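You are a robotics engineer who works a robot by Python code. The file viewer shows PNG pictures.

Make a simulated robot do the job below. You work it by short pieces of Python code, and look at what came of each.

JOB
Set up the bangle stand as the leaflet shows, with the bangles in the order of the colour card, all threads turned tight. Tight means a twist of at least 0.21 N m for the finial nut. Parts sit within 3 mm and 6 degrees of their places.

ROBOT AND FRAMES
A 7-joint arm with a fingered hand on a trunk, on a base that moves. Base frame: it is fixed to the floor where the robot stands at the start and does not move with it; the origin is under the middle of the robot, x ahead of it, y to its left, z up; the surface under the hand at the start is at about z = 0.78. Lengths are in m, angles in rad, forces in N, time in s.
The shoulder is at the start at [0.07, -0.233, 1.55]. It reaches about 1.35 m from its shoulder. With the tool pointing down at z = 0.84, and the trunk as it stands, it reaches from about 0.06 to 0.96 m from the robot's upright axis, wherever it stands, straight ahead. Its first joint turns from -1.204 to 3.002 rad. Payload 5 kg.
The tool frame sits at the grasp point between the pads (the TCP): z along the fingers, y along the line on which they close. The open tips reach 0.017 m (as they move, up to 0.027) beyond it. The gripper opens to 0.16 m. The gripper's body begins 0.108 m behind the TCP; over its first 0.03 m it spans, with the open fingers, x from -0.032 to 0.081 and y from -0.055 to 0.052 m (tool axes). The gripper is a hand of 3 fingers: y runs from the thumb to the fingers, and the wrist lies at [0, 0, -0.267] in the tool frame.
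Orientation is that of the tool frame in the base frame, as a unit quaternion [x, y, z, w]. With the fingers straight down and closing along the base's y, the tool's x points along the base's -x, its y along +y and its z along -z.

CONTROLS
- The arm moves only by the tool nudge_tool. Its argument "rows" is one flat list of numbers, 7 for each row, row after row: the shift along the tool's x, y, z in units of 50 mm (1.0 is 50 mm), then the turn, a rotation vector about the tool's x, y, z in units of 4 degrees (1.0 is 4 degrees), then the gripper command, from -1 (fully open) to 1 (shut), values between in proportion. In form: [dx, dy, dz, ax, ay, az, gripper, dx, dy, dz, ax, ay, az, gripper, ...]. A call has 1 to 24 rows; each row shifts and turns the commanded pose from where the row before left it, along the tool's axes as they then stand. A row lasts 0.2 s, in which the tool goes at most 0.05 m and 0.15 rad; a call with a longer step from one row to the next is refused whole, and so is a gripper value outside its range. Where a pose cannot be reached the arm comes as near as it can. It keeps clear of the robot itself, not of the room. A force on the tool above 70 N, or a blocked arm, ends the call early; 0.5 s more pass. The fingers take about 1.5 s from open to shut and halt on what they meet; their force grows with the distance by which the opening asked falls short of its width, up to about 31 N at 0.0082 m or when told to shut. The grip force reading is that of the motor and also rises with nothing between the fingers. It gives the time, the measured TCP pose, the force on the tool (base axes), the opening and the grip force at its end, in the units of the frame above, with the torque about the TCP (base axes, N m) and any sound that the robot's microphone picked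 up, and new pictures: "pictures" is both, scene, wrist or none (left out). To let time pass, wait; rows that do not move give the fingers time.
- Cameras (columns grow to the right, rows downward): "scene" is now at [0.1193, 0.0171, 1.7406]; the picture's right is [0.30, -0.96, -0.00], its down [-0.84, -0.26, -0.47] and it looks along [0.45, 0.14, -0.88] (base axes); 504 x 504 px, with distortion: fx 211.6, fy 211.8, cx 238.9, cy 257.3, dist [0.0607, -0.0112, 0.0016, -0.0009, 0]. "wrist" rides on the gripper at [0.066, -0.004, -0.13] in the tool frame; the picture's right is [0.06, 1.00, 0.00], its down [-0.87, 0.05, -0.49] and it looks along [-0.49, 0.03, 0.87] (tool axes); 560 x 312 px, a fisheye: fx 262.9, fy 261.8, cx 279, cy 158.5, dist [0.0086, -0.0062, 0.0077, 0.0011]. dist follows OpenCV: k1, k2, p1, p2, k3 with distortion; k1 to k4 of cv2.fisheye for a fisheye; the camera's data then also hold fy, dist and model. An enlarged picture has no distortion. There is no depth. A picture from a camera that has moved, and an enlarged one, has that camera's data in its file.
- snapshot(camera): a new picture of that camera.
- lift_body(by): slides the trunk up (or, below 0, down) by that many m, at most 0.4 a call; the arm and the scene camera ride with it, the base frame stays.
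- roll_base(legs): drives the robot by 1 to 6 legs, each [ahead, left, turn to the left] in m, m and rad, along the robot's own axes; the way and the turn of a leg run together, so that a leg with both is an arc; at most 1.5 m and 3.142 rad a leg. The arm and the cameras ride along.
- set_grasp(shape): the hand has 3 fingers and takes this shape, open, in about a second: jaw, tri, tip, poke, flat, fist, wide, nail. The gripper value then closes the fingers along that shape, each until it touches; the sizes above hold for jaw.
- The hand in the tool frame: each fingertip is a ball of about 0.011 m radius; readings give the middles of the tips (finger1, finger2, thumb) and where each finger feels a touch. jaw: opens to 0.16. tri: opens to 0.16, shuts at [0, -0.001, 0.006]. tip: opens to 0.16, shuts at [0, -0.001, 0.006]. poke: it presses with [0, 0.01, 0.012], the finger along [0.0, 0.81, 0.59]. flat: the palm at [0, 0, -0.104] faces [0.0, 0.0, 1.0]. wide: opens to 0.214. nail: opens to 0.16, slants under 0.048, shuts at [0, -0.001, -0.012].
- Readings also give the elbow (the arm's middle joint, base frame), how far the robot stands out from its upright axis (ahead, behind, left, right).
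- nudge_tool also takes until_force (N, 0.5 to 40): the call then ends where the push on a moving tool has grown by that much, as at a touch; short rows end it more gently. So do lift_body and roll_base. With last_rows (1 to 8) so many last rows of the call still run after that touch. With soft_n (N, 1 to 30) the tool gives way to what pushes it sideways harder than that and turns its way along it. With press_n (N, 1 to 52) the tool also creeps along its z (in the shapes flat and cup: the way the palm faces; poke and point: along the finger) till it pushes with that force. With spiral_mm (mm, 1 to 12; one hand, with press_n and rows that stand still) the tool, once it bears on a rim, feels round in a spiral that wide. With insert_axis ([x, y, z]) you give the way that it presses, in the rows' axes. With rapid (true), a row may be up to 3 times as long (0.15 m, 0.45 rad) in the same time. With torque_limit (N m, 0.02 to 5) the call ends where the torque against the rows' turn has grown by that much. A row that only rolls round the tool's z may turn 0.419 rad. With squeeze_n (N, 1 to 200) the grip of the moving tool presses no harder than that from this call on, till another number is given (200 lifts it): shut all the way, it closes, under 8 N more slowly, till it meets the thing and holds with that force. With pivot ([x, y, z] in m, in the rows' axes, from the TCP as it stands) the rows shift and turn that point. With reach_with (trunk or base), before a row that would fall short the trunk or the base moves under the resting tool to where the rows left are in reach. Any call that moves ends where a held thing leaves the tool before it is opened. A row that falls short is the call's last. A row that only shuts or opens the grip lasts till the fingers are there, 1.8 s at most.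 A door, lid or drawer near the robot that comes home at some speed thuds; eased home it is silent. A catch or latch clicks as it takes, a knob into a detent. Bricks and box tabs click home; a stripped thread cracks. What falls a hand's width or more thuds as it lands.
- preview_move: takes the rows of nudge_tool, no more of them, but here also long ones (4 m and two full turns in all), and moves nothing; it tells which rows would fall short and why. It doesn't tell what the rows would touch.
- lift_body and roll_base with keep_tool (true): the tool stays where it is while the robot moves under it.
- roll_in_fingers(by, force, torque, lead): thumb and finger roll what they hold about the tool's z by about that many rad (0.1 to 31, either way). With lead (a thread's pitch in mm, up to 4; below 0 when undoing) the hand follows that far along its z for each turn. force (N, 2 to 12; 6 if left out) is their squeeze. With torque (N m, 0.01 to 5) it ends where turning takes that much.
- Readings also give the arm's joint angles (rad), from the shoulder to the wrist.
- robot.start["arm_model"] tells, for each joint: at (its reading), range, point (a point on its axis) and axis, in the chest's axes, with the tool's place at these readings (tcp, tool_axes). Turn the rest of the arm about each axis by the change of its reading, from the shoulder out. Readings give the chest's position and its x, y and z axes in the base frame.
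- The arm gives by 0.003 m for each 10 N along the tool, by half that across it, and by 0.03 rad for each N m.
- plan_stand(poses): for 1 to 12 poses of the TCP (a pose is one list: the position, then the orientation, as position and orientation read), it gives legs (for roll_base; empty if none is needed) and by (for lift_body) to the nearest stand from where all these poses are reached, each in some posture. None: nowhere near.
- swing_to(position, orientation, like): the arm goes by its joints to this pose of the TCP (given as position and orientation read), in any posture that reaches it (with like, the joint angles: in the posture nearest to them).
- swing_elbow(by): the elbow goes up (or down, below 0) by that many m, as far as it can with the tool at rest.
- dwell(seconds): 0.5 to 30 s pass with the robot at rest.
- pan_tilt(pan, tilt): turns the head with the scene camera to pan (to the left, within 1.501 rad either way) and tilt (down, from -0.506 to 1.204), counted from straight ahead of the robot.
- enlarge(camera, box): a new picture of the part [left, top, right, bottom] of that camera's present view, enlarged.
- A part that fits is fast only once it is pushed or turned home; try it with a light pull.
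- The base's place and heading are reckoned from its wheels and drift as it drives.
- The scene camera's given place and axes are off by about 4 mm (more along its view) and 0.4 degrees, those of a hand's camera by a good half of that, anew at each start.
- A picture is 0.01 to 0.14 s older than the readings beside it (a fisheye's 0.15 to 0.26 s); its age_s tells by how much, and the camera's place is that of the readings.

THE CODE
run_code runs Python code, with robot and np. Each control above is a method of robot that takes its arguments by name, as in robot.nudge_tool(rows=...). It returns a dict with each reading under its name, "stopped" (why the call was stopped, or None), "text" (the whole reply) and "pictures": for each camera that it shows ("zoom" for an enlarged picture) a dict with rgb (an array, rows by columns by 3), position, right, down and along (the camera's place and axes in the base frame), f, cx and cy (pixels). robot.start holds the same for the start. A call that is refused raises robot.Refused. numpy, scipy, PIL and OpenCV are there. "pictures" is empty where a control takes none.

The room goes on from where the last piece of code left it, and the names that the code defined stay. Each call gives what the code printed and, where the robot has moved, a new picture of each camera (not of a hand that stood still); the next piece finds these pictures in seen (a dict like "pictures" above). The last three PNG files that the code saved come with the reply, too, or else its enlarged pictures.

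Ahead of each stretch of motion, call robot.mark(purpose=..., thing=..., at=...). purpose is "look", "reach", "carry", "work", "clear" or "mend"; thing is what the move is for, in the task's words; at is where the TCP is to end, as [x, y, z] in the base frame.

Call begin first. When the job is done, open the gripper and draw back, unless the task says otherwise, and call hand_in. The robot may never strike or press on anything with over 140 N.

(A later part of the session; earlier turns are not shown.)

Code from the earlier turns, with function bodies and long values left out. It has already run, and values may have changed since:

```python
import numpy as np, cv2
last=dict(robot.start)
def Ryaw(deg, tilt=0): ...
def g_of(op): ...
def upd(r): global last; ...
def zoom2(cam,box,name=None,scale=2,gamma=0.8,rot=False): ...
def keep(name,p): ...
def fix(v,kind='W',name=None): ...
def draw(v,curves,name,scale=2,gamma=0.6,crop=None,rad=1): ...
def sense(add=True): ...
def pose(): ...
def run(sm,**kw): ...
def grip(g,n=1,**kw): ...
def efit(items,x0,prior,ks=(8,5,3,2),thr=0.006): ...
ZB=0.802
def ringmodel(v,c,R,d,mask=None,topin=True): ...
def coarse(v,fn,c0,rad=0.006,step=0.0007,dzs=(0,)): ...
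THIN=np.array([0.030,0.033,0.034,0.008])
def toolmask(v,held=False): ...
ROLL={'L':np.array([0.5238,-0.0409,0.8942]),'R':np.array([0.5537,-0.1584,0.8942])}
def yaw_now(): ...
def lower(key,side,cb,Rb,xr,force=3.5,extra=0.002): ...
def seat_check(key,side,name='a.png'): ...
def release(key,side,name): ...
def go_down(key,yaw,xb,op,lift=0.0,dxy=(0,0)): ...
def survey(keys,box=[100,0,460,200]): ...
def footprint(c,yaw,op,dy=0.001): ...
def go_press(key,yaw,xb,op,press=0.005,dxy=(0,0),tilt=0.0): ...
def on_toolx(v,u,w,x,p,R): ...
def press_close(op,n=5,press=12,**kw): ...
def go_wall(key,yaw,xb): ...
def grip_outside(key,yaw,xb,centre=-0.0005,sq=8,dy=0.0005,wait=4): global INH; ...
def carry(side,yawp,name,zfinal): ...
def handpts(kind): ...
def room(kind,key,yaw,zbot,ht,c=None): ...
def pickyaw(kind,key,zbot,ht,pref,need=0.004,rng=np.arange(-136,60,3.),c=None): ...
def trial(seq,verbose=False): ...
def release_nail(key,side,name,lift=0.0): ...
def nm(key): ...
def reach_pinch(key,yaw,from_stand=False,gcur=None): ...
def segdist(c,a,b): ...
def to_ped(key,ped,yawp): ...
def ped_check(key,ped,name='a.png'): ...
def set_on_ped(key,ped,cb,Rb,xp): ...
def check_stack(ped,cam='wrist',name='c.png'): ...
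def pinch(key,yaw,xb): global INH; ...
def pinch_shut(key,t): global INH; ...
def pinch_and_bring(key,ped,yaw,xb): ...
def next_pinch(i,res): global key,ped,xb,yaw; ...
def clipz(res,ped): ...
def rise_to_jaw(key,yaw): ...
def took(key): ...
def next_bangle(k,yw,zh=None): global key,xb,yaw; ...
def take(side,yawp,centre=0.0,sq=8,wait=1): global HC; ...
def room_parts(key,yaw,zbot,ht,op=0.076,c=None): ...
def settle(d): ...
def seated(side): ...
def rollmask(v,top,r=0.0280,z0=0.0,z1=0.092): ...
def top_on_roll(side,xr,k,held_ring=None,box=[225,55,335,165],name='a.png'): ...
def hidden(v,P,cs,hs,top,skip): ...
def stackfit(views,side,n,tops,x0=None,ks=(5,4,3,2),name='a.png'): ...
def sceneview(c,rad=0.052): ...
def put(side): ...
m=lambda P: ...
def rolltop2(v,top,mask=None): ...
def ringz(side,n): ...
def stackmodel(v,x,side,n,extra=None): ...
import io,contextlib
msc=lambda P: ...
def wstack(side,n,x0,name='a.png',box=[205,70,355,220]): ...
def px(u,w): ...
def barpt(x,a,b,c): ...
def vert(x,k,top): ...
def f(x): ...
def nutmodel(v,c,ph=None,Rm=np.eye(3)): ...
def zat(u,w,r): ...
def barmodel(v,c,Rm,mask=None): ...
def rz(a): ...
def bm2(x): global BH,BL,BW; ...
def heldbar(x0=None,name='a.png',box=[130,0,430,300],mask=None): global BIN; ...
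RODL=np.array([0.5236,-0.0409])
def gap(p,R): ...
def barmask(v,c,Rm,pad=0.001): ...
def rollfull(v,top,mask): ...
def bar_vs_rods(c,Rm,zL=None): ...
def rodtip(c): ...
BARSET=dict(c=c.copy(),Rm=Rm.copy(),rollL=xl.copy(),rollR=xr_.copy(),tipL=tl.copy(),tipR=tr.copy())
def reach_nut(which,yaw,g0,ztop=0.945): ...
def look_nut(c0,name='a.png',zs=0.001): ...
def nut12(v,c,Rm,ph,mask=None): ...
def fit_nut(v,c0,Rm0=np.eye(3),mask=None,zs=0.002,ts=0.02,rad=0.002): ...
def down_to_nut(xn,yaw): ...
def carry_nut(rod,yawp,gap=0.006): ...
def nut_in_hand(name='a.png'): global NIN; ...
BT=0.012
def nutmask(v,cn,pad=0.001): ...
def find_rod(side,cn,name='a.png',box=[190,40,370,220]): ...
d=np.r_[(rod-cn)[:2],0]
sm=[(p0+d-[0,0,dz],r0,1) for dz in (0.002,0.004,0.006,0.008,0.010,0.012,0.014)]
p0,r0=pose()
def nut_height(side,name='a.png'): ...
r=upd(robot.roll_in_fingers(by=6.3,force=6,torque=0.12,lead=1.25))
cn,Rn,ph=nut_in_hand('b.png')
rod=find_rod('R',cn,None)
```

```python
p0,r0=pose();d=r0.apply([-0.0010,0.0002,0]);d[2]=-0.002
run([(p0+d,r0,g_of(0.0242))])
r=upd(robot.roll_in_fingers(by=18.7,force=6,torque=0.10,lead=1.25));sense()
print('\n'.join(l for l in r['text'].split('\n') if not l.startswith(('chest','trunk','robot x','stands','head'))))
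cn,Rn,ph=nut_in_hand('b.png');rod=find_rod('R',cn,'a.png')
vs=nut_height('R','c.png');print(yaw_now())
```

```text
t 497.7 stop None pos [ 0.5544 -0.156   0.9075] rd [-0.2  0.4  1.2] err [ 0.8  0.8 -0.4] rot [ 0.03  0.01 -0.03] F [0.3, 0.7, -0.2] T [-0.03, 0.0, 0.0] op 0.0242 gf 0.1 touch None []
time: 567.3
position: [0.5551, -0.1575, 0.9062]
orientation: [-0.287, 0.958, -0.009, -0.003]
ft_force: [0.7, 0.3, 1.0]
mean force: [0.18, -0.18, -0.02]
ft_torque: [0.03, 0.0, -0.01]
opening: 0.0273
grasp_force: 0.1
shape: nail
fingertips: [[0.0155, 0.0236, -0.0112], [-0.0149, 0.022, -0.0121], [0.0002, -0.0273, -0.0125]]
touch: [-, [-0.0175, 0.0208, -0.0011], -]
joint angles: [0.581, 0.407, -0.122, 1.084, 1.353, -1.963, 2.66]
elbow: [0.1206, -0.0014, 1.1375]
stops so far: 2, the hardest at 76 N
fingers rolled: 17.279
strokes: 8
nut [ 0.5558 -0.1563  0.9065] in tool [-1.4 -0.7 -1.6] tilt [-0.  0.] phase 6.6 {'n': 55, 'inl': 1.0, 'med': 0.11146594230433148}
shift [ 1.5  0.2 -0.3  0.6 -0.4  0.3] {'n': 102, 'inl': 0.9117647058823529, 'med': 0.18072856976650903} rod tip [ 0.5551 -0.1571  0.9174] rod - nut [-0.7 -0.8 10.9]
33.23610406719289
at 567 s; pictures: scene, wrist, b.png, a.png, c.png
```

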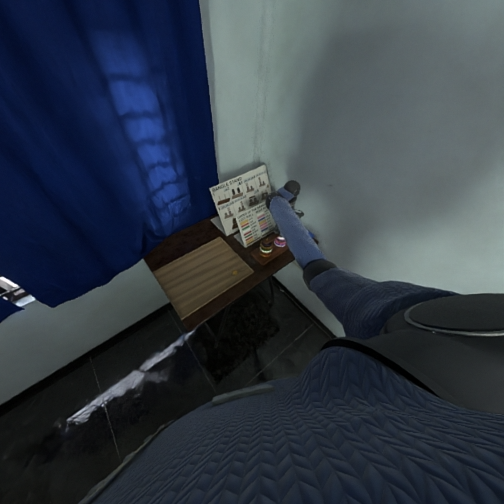

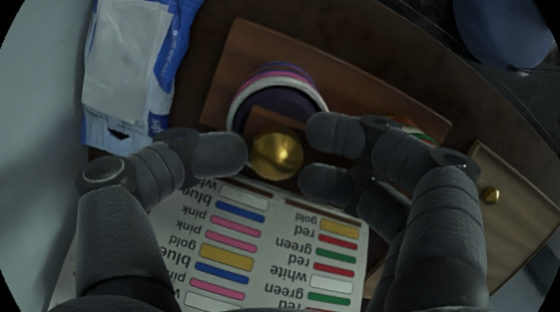

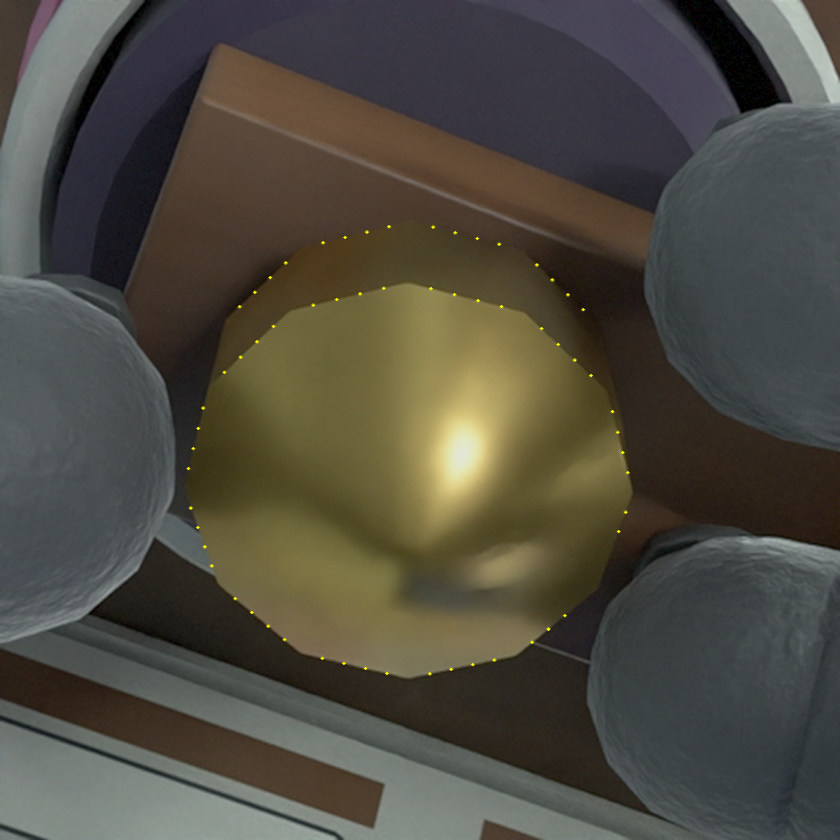

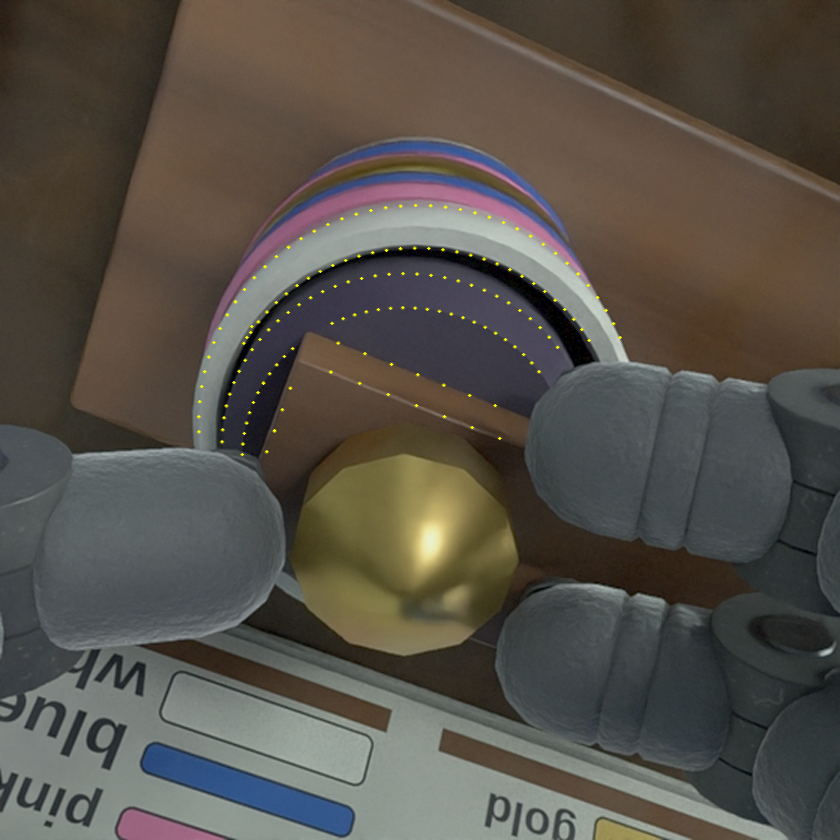

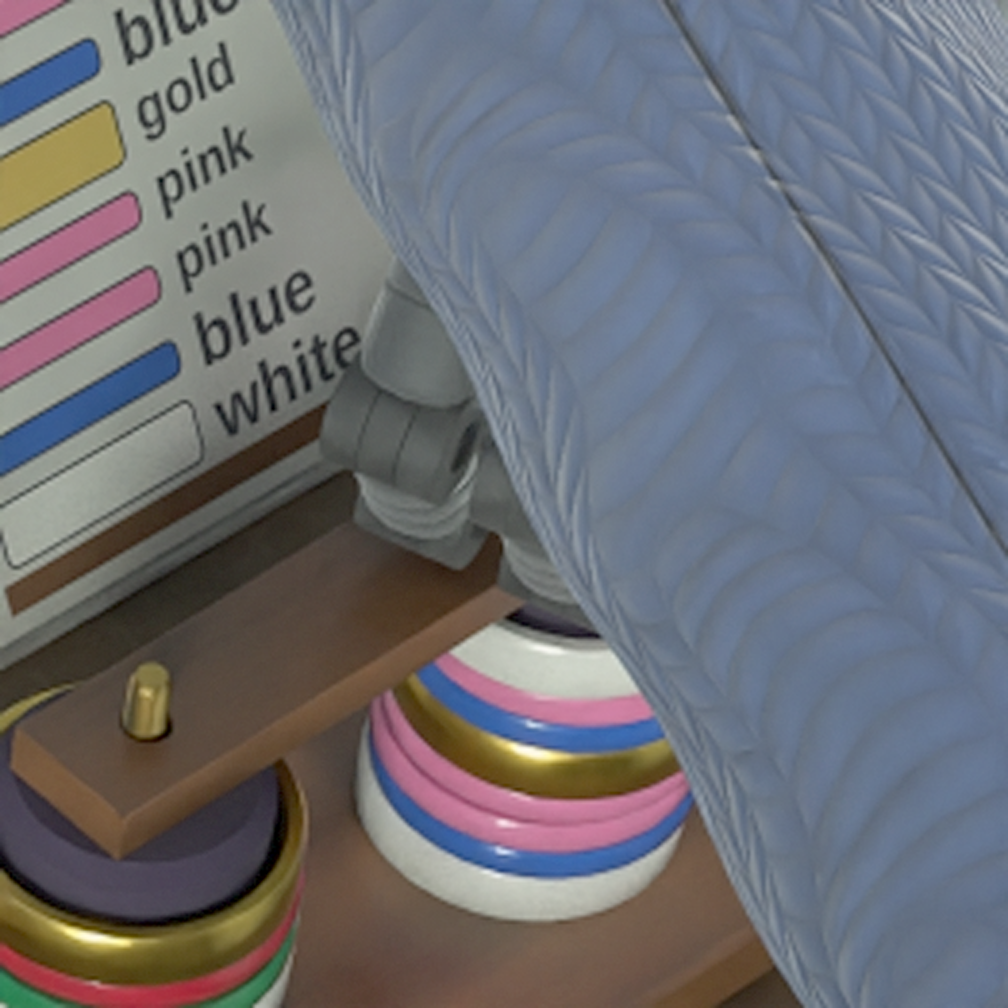

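```python
print(r['stopped'])
def roll_rows(deg,g,vmax=0.33):
    a=np.radians(abs(deg));n=2
    while True:
        w=np.minimum(1,np.minimum((np.arange(n)+0.7)/2.2,(n-np.arange(n)-0.3)/2.2));st=w/w.sum()*a
        if st.max()<=vmax: break
        n+=1
    return [x for s in st for x in (0,0,0,0,0,float(np.sign(deg)*np.degrees(s)/4),g)]
def show(r):
    upd(r);sense();p,R=pose()
    print('t',r['time'],'stop',r['stopped'],'pos',p,'yaw',round(yaw_now(),1),'tilt',np.degrees(R.as_matrix()[:2,2]).round(1),'F',r['ft_force'],'T',r['ft_torque'],'op',r['opening'],'gf',r['grasp_force'],'touch',r.get('touch'),'q',r['joint angles'],[l for l in r['text'].split('\n') if 'sound' in l or 'heard' in l or 'allow' in l])
    return r
g=g_of(0.036)
rows=[0,0,-0.03,0,0,0,g]+roll_rows(-300,g)
print(len(rows)//7,robot.preview_move(rows=rows)['text'])
r=show(robot.nudge_tool(rows=rows))
cn,Rn,ph=nut_in_hand('b.png');rod=find_rod('R',cn,'a.png')
vs=nut_height('R','c.png')
```

```text
None
19 every row is in reach
fingertips at the last pose, as now bent (base frame): [[0.552, -0.129, 0.918], [0.579, -0.143, 0.918], [0.543, -0.181, 0.92]]
t 571.6 stop None pos [ 0.5539 -0.1571  0.9073] yaw -26.7 tilt [ 0.3 -1.2] F [0.1, 0.9, -0.1] T [-0.02, -0.02, -0.01] op 0.0353 gf 0.1 touch None q [0.579, 0.173, 0.653, 1.21, -0.918, -1.868, -0.866] ["joints allow a turn about the tool's z of: [5.585, -2.443]"]
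nut [ 0.5551 -0.1586  0.9062] in tool [-1.7 -0.8  1.1] tilt [-0. -0.] phase 36.7 {'n': 53, 'inl': 0.9811320754716981, 'med': 0.09475788725469908}
shift [ 0.5 -0.8  0.   0.5 -0.  -0.5] {'n': 119, 'inl': 0.865546218487395, 'med': 0.3494661340669901} rod tip [ 0.5541 -0.1581  0.9177] rod - nut [-0.9  0.5 11.5]
at 572 s; pictures: scene, wrist, b.png, a.png, c.png
```

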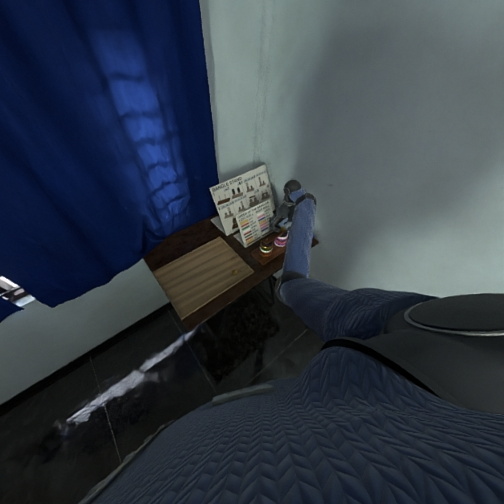

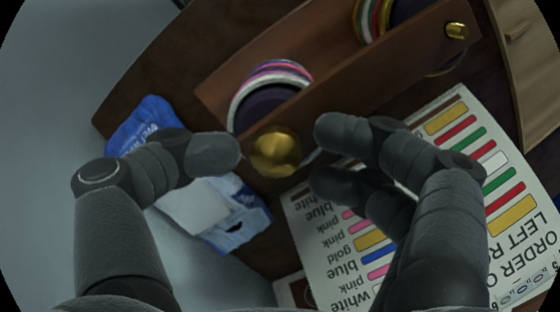

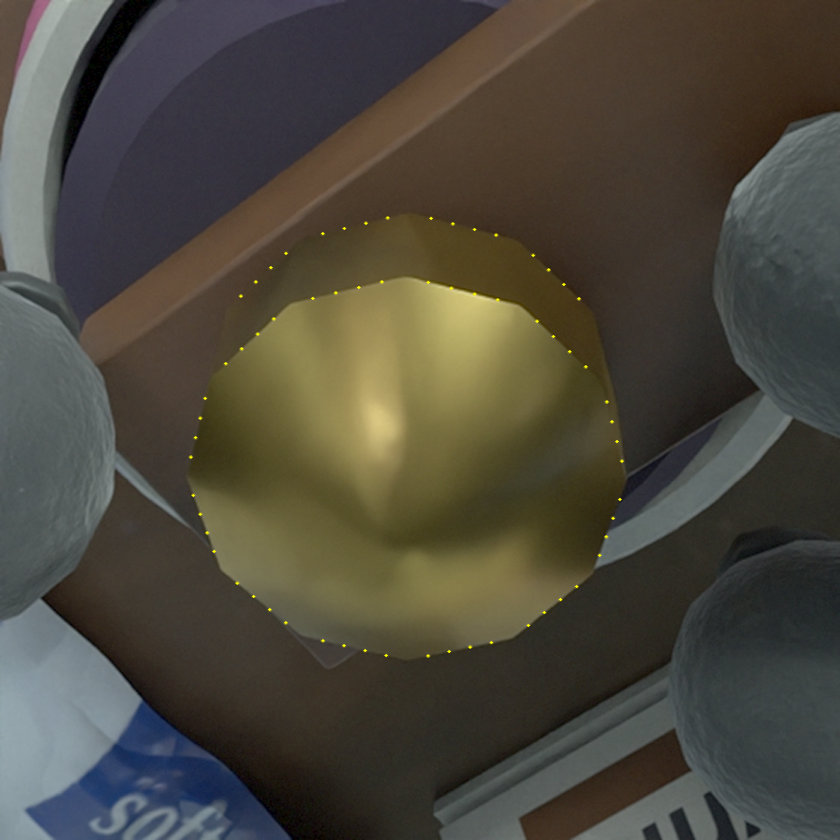

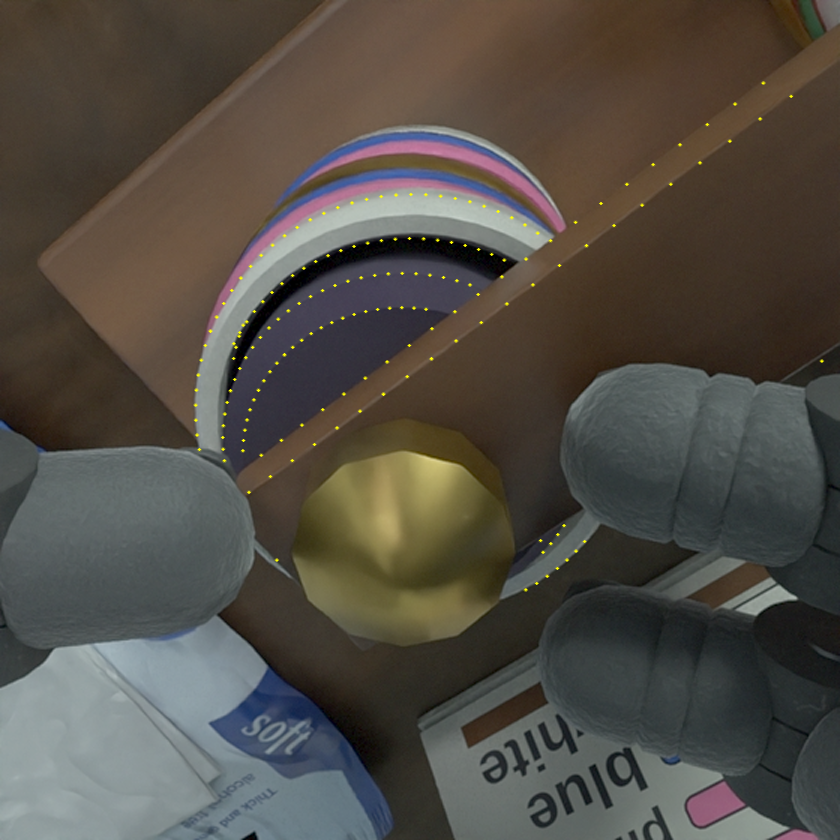

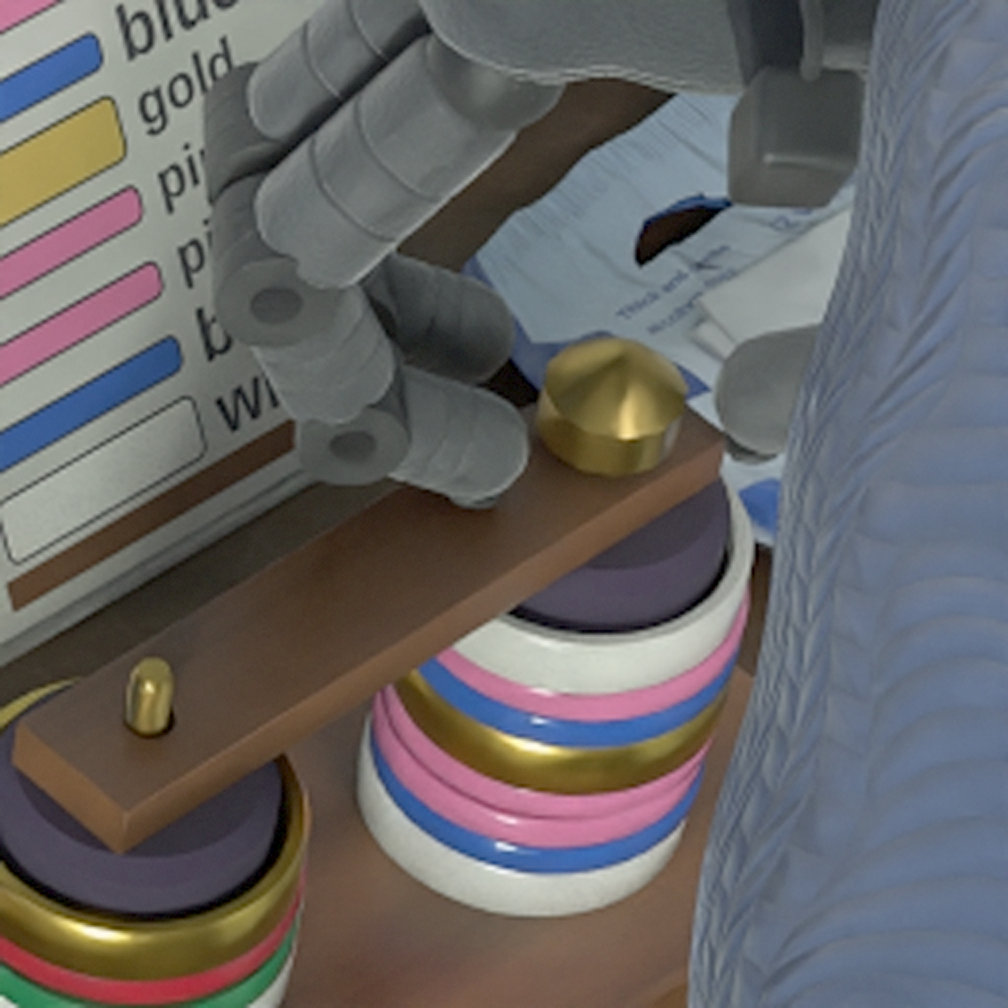

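```python
def centre_on_nut(cn,zin=-0.0003,g=None):
    p0,r0=pose();R=Ryaw(yaw_now());tgt=cn-R.apply([0.0,-0.0003,zin])
    return run([(p0+(tgt-p0)*0.6,R,g),(tgt,R,g)])
centre_on_nut(cn,g=g_of(0.028))
r=grip(1.0,squeeze_n=8)
cn,Rn,ph=nut_in_hand(None);ph0=np.degrees(ph);y_start=yaw_now()
rows=roll_rows(240,1.0,vmax=0.2);print(len(rows)//7)
r=show(robot.nudge_tool(rows=rows,torque_limit=0.10))
cn,Rn,ph=nut_in_hand('b.png');rod=find_rod('R',cn,'a.png')
print('hand turned',(y_start-yaw_now())%360,'nut turned mod 30',(ph0-np.degrees(ph))%30)
```

```text
t 573.1 stop None pos [ 0.5555 -0.1583  0.9051] rd [-1.   1.2 -0.6] err [ 0.3  0.  -0.8] rot [0.19 0.49 0.03] F [-0.3, 1.5, 0.2] T [0.02, -0.01, -0.04] op 0.0283 gf 0.1 touch [[0.0093, 0.017, -0.0013], None, None] []
t 574.0 stop None pos [ 0.5559 -0.1579  0.9052] F [0.9, 1.9, 0.1] T [0.01, 0.03, 0.0] op 0.0179 gf 3.3 tips [[0.0157, 0.0186, -0.0113], [-0.0152, 0.0151, -0.0112], [0.0001, -0.026, -0.0125]] touch [[0.0119, 0.0141, -0.0079], [-0.0077, 0.0102, -0.009], [0.0001, -0.0164, -0.01]] []
nut [ 0.5552 -0.1585  0.9069] in tool [ 0.4 -0.9 -1.7] tilt [ 0.1 -0.1] phase 6.7 {'n': 36, 'inl': 1.0, 'med': 0.06586253148435164}
23
t 577.7 stop stopped in row 14: the torque grew by the amount asked; the commanded pose is now the measured one pos [ 0.5551 -0.1574  0.9051] yaw -169.9 tilt [-0.3  0.1] F [-2.9, 0.5, -0.6] T [-0.04, 0.01, -0.02] op 0.0142 gf 7.8 touch [[0.0089, 0.0093, -0.0139], [-0.0097, 0.0094, -0.0138], [-0.0008, -0.0142, -0.0143]] q [0.49, 0.251, 0.311, 1.274, 0.251, -1.824, 0.744] ["joints allow a turn about the tool's z of: [3.142, -5.061]"]
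nut [ 0.5558 -0.1565  0.9043] in tool [ 0.8 -0.7  0.7] tilt [1.1 0.7] phase 11.3 {'n': 14, 'inl': 0.9285714285714286, 'med': 0.17332952744894453}
shift [ 0.6  0.8 -0.1  0.2  0.1  0. ] {'n': 101, 'inl': 0.9207920792079208, 'med': 0.22876416727211094} rod tip [ 0.5542 -0.1565  0.9176] rod - nut [-1.6  0.  13.2]
hand turned 143.262361022883 nut turned mod 30 25.40622319722852
at 578 s; pictures: scene, wrist, b.png, a.png
```

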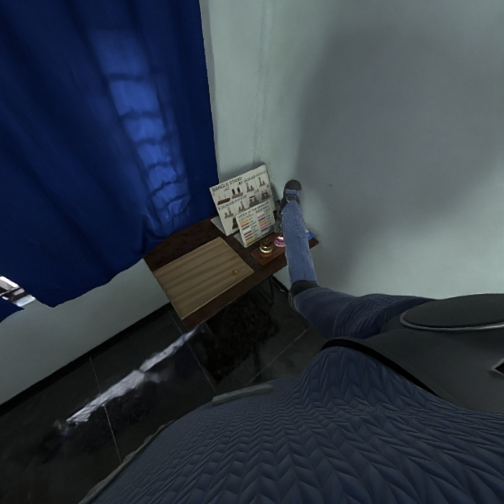

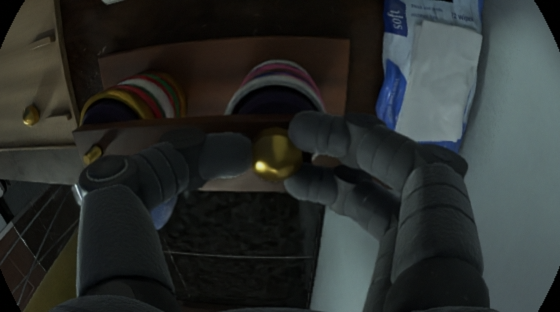

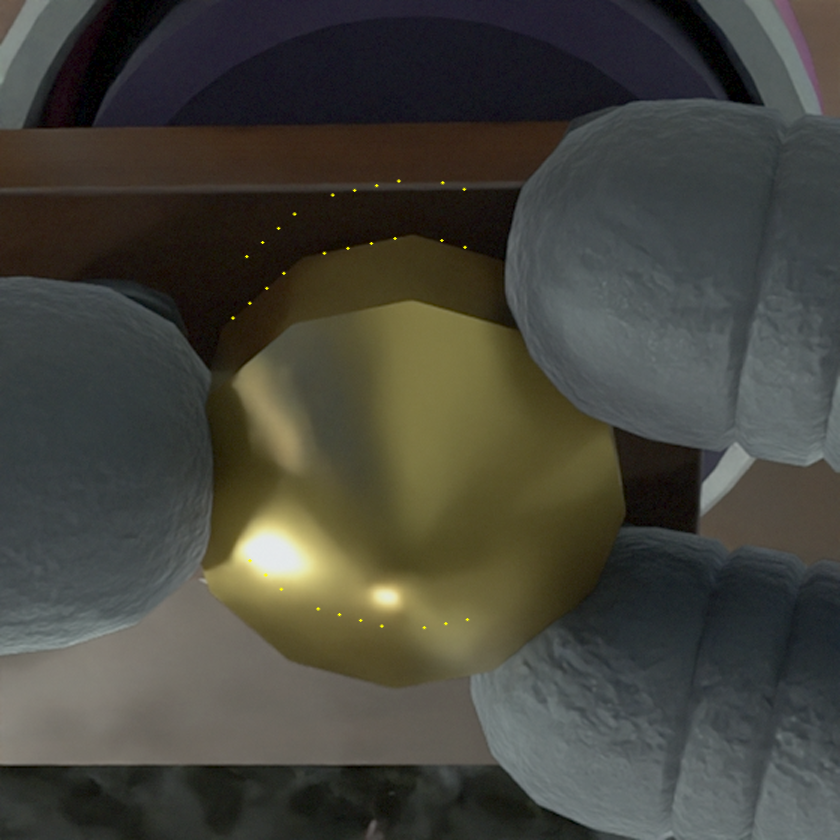

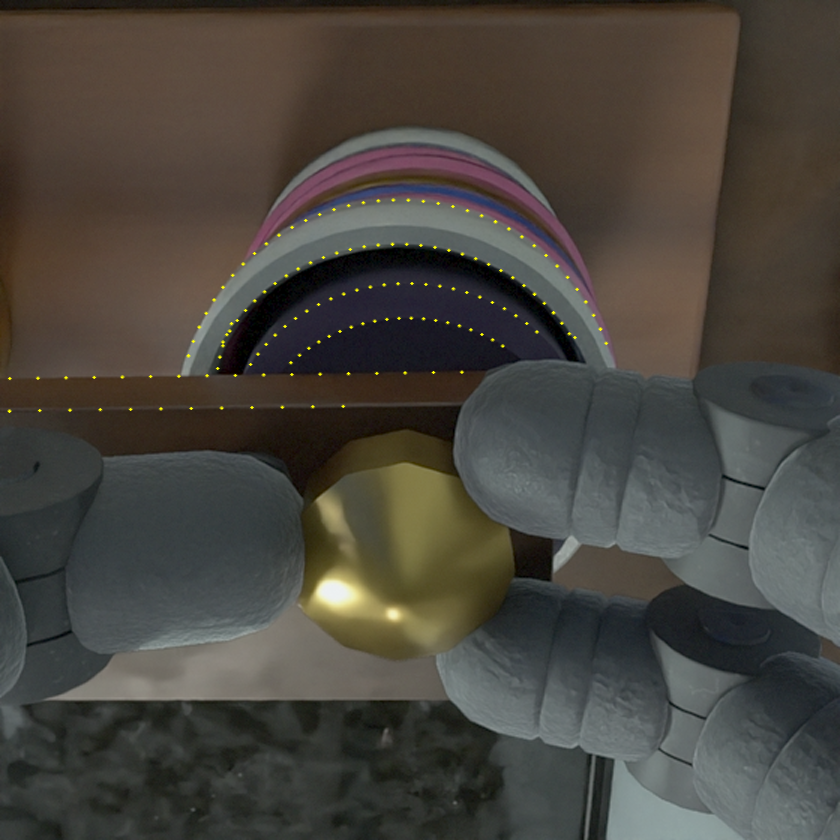

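```python
NIN=np.array([-0.0024,-0.0008,-0.0015]);cn,Rn,ph=nut_in_hand('b.png')
print('hand turned',(y_start-yaw_now())%360,'nut turned mod 30',(ph0-np.degrees(ph))%30,last['fingertips'],last.get('touch'))
rod=find_rod('R',cn,None)
zoom2('wrist',[250,112,310,172],'a.png',gamma=0.45)
vs=nut_height('R','c.png')
```

```text
nut [ 0.5529 -0.1567  0.9069] in tool [-2.1 -1.1 -1.8] tilt [-0.1 -0. ] phase 11.4 {'n': 29, 'inl': 1.0, 'med': 0.07438961708039002}
hand turned 143.262361022883 nut turned mod 30 25.351351751043683 [[0.0149, 0.0145, -0.0114], [-0.0144, 0.0163, -0.0105], [0.0003, -0.0231, -0.0136]] [[0.0089, 0.0093, -0.0139], [-0.0097, 0.0094, -0.0138], [-0.0008, -0.0142, -0.0143]]
shift [0.7 0.8 0.3 0.2 0.  0.1] {'n': 106, 'inl': 0.9245283018867925, 'med': 0.1925223729390079} rod tip [ 0.5544 -0.1565  0.918 ] rod - nut [ 1.5  0.2 11. ]
at 578 s; pictures: b.png, a.png, c.png
```

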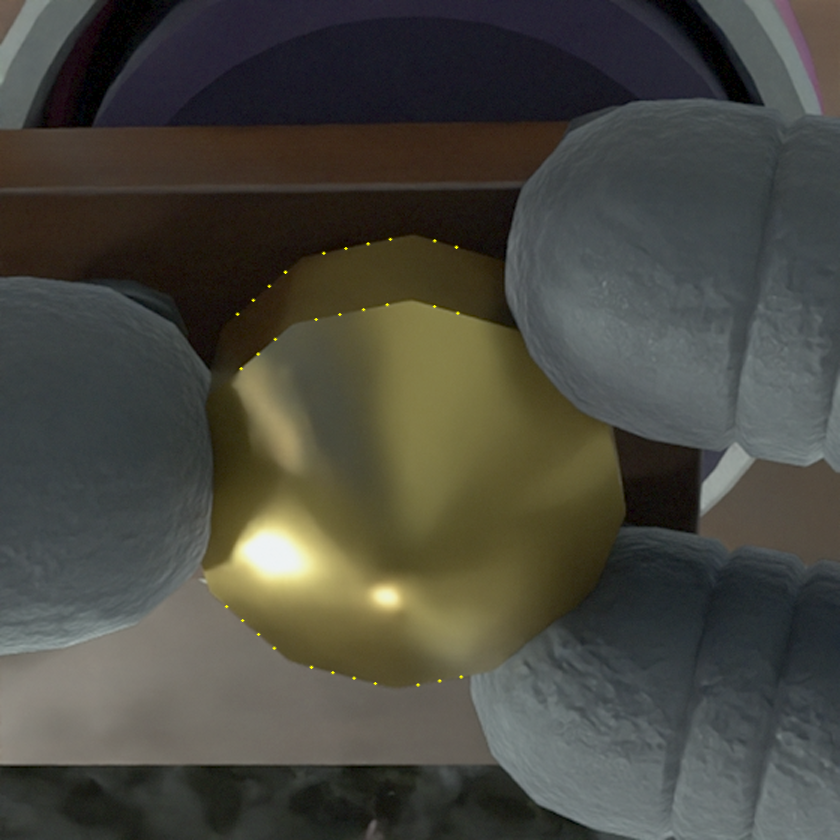

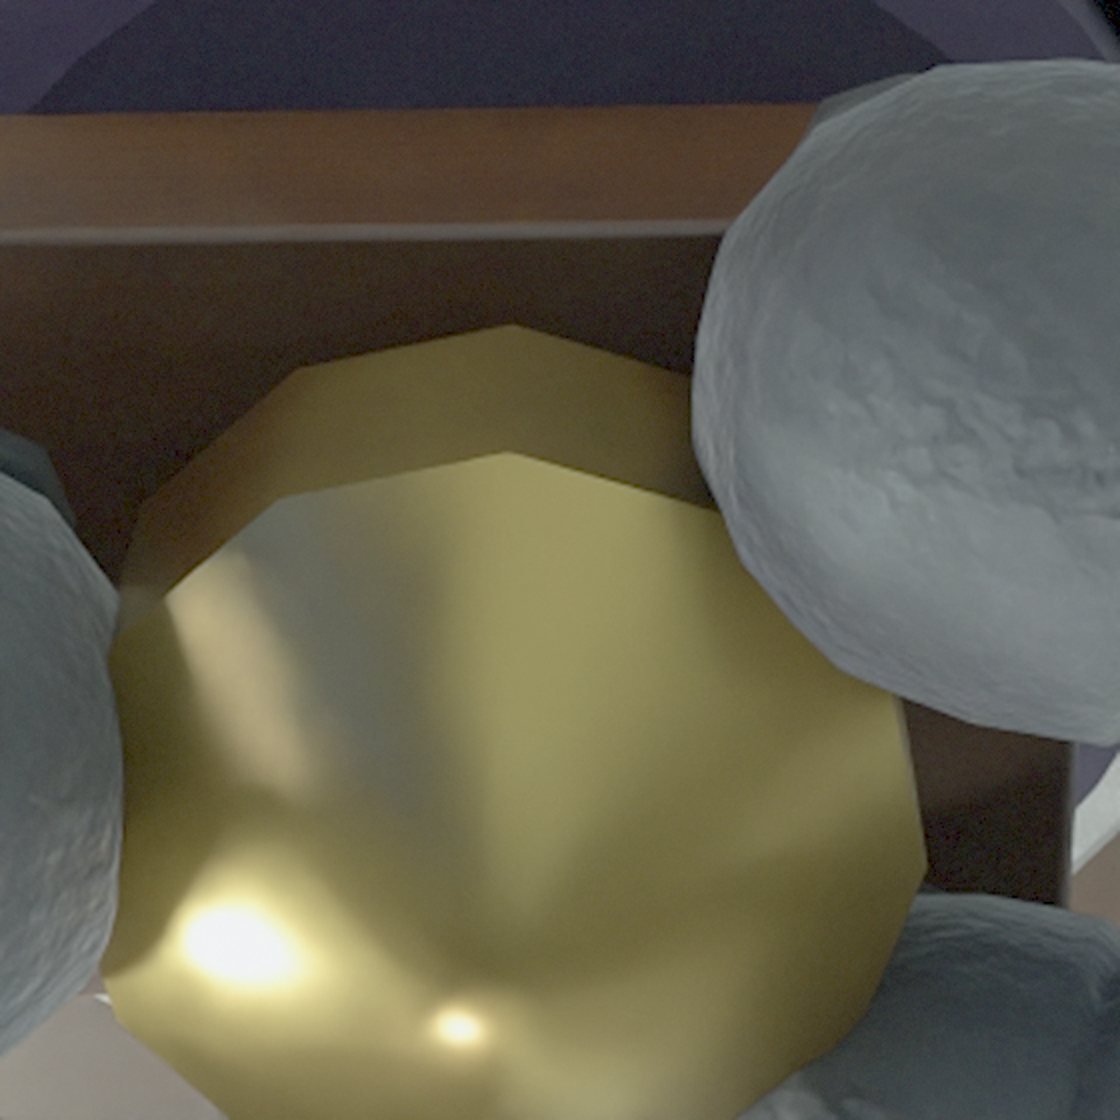

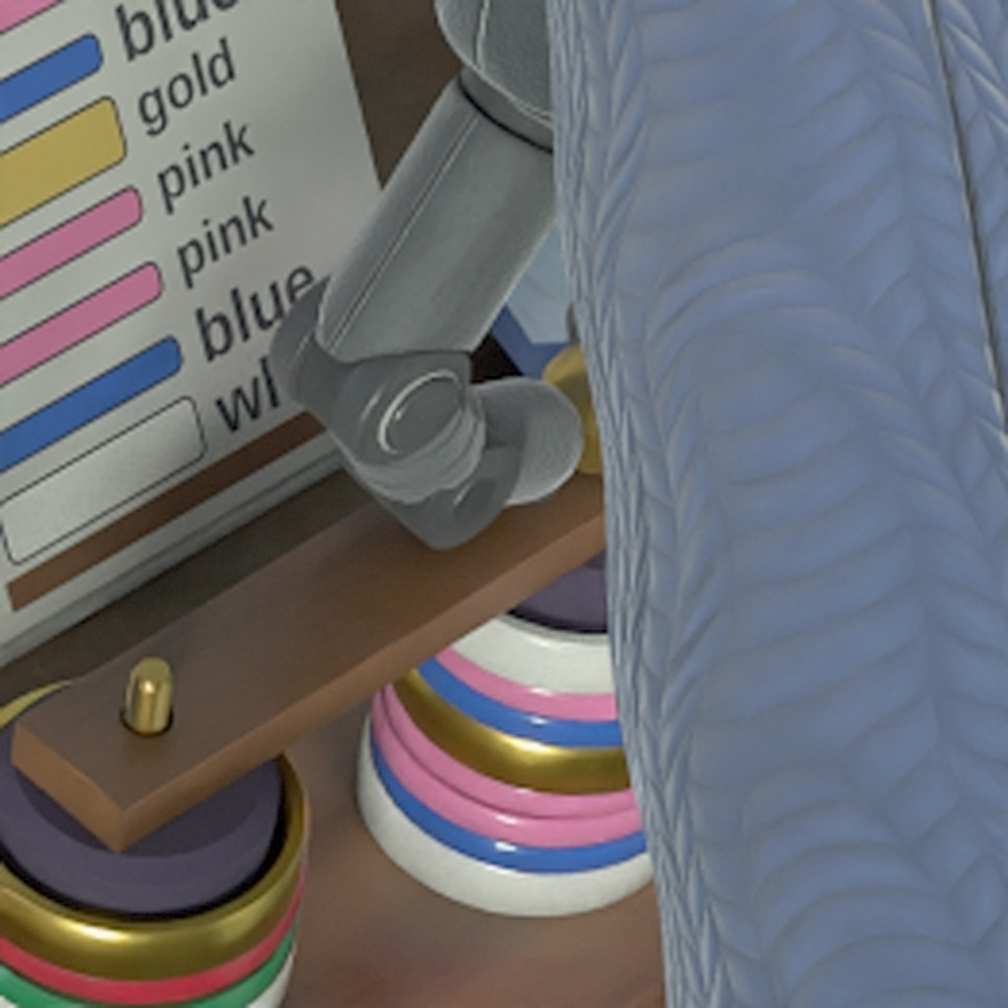

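```python
def standpose(name=None):
    """left end of the stand in the head camera"""
    vs=sceneview(ROLL['L']);b=io.StringIO()
    with contextlib.redirect_stdout(b): pass
    c=coarse(vs,lambda c:ringmodel(vs,c,np.eye(3),np.r_[THIN[:3],0.014],lambda P:(P-c)@np.array([-0.8,0.6,0])>-0.005,False),np.r_[ROLL['L'][:2],ZB],rad=0.006,step=0.0003)
    return c
S0=standpose();print(S0)
def torque(n=6):
    T=[];F=[]
    for i in range(n):
        r=robot.snapshot(camera='scene');T.append(r.get('ft_torque',[np.nan]*3));F.append(r.get('ft_force',[np.nan]*3))
    return np.mean(T,0).round(3),np.std(T,0).round(3),np.mean(F,0).round(1)
print(torque())
p0,r0=pose();d=r0.apply([-0.0009,-0.0003,0]);d[2]=0.0007
r=run([(p0+d,r0,1.0)],squeeze_n=24)
r=grip(1.0,squeeze_n=24)
print(torque())
NIN=np.array([-0.0013,-0.0008,-0.0012]);cn,Rn,ph=nut_in_hand('b.png');ph0=np.degrees(ph);y_start=yaw_now()
```

```text
[ 0.5298 -0.0451  0.802 ]
(array([nan, nan, nan]), array([nan, nan, nan]), array([nan, nan, nan]))
t 578.3 stop None pos [ 0.5546 -0.1572  0.9048] rd [ 0.9 -0.4 -0.9] err [ 0.4 -0.  -1. ] rot [-0.02  0.08  0.12] F [3.0, 2.5, -0.1] T [-0.07, 0.02, 0.03] op 0.0138 gf 21.0 touch [[0.0096, 0.0092, -0.0149], [-0.0096, 0.0083, -0.0131], [-0.0007, -0.0134, -0.0153]] []
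t 578.8 stop None pos [ 0.5535 -0.157   0.9049] F [3.9, 4.0, 0.1] T [-0.07, 0.02, 0.04] op 0.0133 gf 23.7 tips [[0.0152, 0.0146, -0.0127], [-0.0147, 0.0144, -0.0119], [0.0002, -0.0223, -0.0122]] touch [[0.0095, 0.0089, -0.0138], [-0.0099, 0.0084, -0.0134], [0.0, -0.014, -0.0147]] []
(array([nan, nan, nan]), array([nan, nan, nan]), array([nan, nan, nan]))
nut [ 0.5519 -0.1567  0.9073] in tool [-1.5 -0.6 -2.4] tilt [-0.3  0.1] phase 11.4 {'n': 27, 'inl': 1.0, 'med': 0.11453107170972432}
at 579 s; pictures: scene, wrist, b.png
```

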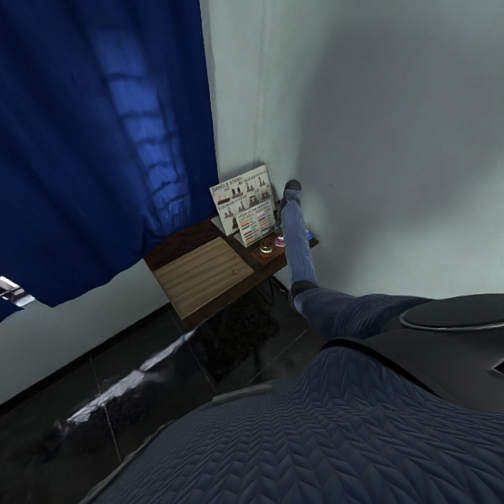

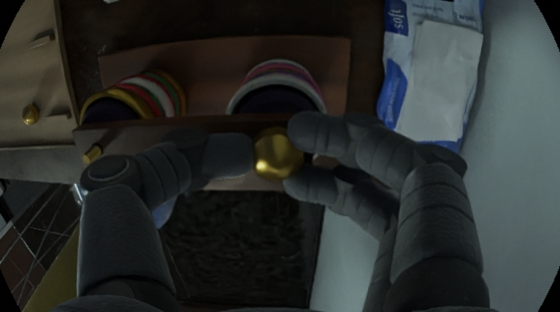

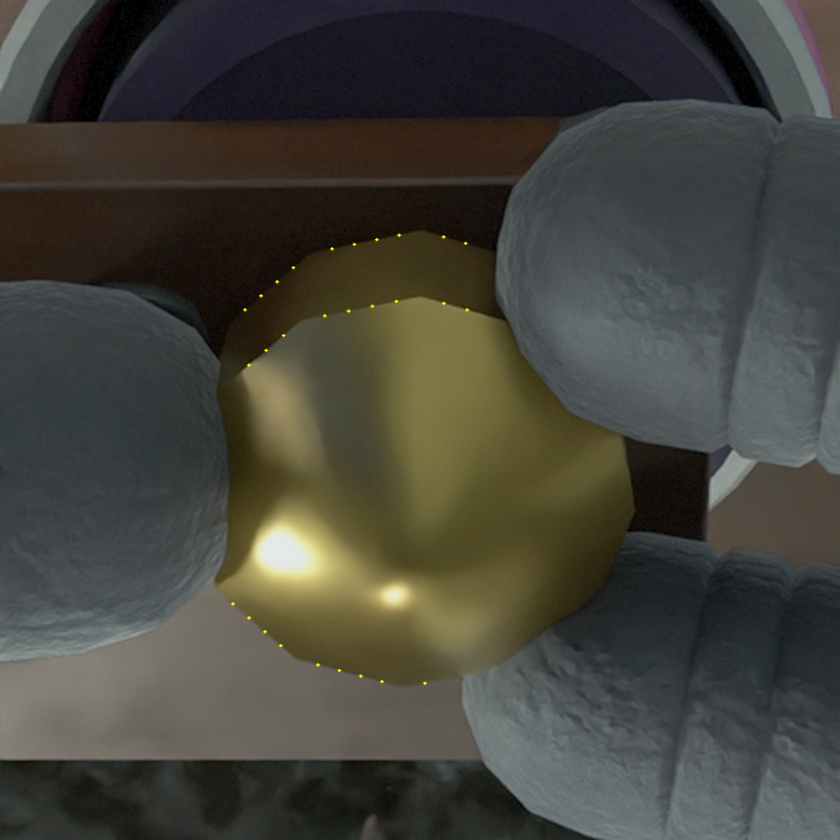

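```python
def leftrod():
    vs=fix(zoom2('scene',[255,230,279,254]),'S')
    t=coarse(vs,rodtip,np.r_[RODL+[-0.001,0.002],0.918],rad=0.005,step=0.0002);return t,vs
t0,vs0=leftrod();print(t0)
p0,r0=pose();d=r0.inv().apply([0.0005,0.0005,0])/0.05
rows=[float(d[0]),float(d[1]),0,0,0,0,1.0]+[0,0,0,0,0,float(np.degrees(0.016)/4),1.0]*23
r=show(robot.nudge_tool(rows=rows,torque_limit=0.25))
cn,Rn,ph=nut_in_hand('b.png')
print('hand turned',(y_start-yaw_now())%360,'nut turned mod 30',(ph0-np.degrees(ph))%30)
t1,vs1=leftrod();print((t1-t0)*1000);vs=nut_height('R','c.png')
```

```text
[ 0.5238 -0.0397  0.918 ]
t 585.8 stop None pos [ 0.5546 -0.1563  0.9047] yaw -190.2 tilt [-0.3 -0.1] F [-1.8, 2.9, -0.4] T [-0.01, 0.01, 0.22] op 0.0129 gf 23.9 touch [[0.0098, 0.0099, -0.0142], [-0.011, 0.0089, -0.0137], [0.0014, -0.013, -0.0141]] q [0.489, 0.271, 0.255, 1.267, 0.415, -1.831, 0.977] ["joints allow a turn about the tool's z of: [2.793, -5.411]"]
nut [ 0.5529 -0.1556  0.907 ] in tool [-1.8 -0.4 -2.3] tilt [-0.1  0.2] phase 23.5 {'n': 26, 'inl': 1.0, 'med': 0.0727670464921317}
hand turned 20.483154595063667 nut turned mod 30 17.880062436034688
[ 0.6 -0.2  0. ]
at 586 s; pictures: scene, wrist, b.png, c.png
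```

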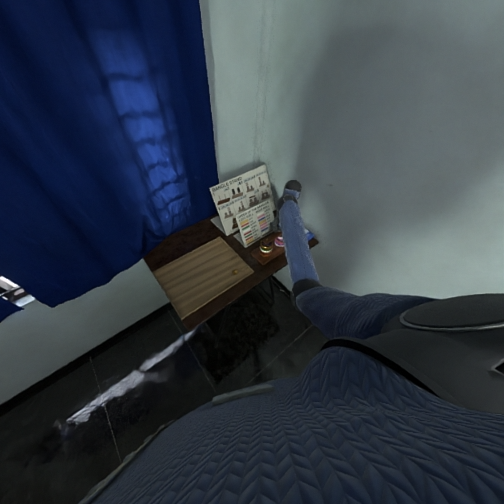

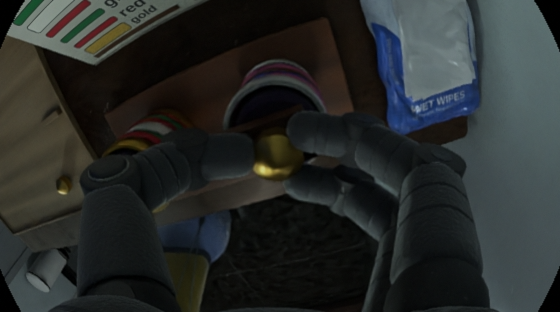

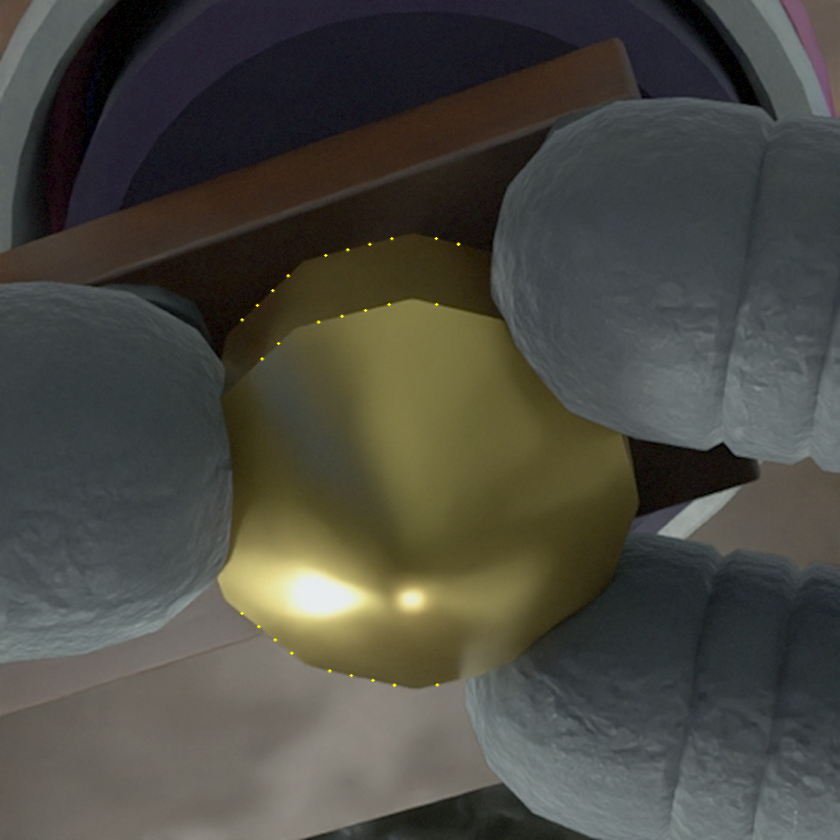

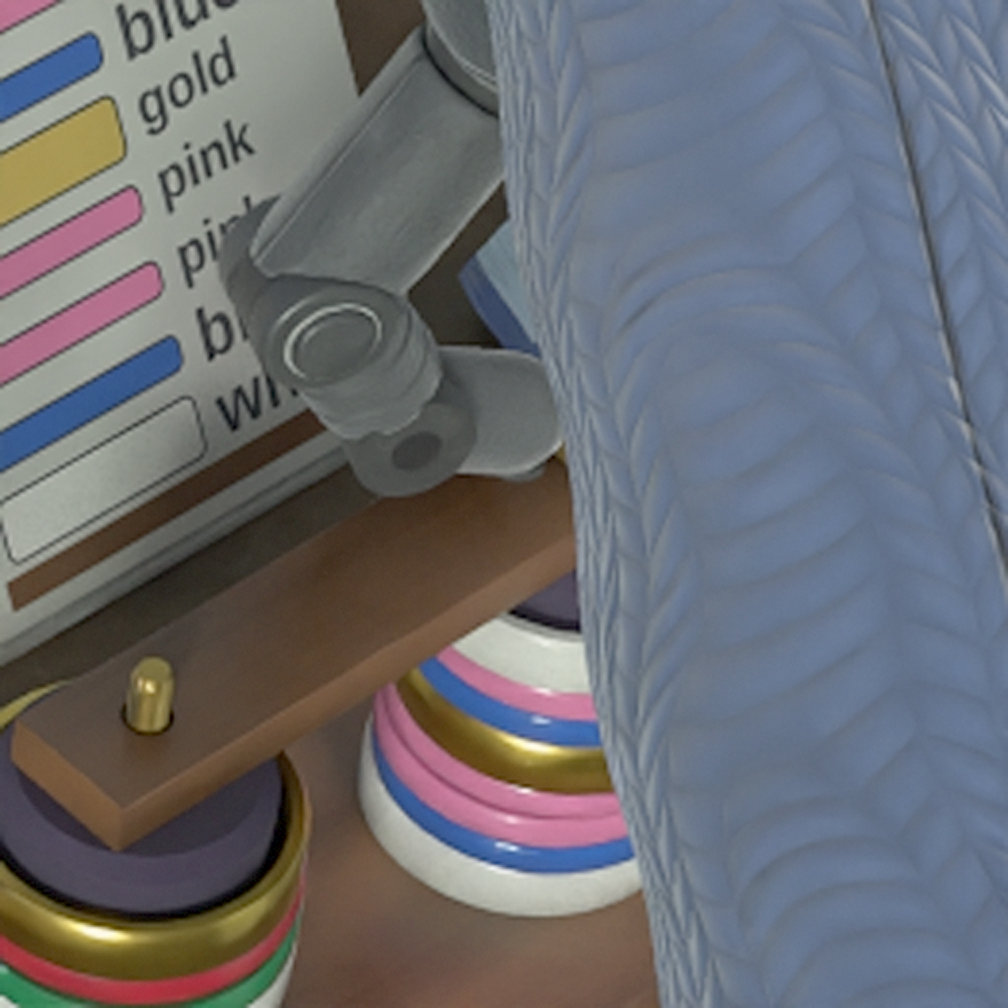

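```python
def tighten_step(deg,lim):
    n=int(np.ceil(np.radians(deg)/0.017))
    rows=[0,0,0,0,0,deg/n/4,1.0]*n
    r=show(robot.nudge_tool(rows=rows,torque_limit=lim))
    cn,Rn,ph=nut_in_hand('b.png');t1,_=leftrod()
    print('hand turned',round((y_start-yaw_now())%360,1),'nut turned mod 30',round((ph0-np.degrees(ph))%30,1),'stand',((t1-t0)*1000).round(1))
    return r,np.linalg.norm(t1-t0)
r,mv=tighten_step(7,0.12)
if mv<0.002 and r['ft_torque'][2]<0.29 and not r['stopped']: r,mv=tighten_step(6,0.12)
```

```text
t 587.7 stop None pos [ 0.5541 -0.1578  0.9024] yaw -197.2 tilt [-0.5 -0. ] F [-2.0, 1.1, 0.7] T [-0.04, -0.08, 0.21] op 0.0129 gf 23.8 touch [[0.0095, 0.0099, -0.0138], [-0.0104, 0.0084, -0.0127], [0.0012, -0.013, -0.0152]] q [0.492, 0.278, 0.236, 1.258, 0.471, -1.834, 1.059] ["joints allow a turn about the tool's z of: [2.618, -5.411]"]
nut [ 0.5527 -0.157   0.9048] in tool [-1.7 -0.4 -2.4] tilt [-0.1  0. ] phase 17.0 {'n': 27, 'inl': 1.0, 'med': 0.07156515635443869}
hand turned 27.5 nut turned mod 30 24.4 stand [ 0.4 -0.2  0. ]
t 589.3 stop None pos [ 0.5536 -0.1568  0.9043] yaw -203.2 tilt [-0.4 -0.1] F [-2.3, 0.9, -0.1] T [-0.06, -0.06, 0.25] op 0.0126 gf 23.7 touch [[0.0089, 0.0099, -0.0131], [-0.0112, 0.0087, -0.013], [0.0012, -0.0137, -0.0136]] q [0.492, 0.283, 0.22, 1.257, 0.52, -1.836, 1.127] ["joints allow a turn about the tool's z of: [2.618, -5.585]"]
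nut [ 0.5521 -0.1557  0.9066] in tool [-1.8 -0.3 -2.3] tilt [0.  0.1] phase 11.3 {'n': 28, 'inl': 1.0, 'med': 0.07730855904900008}
hand turned 33.5 nut turned mod 30 0.1 stand [-0.2 -0.2  0. ]
at 589 s; pictures: scene, wrist, b.png
```

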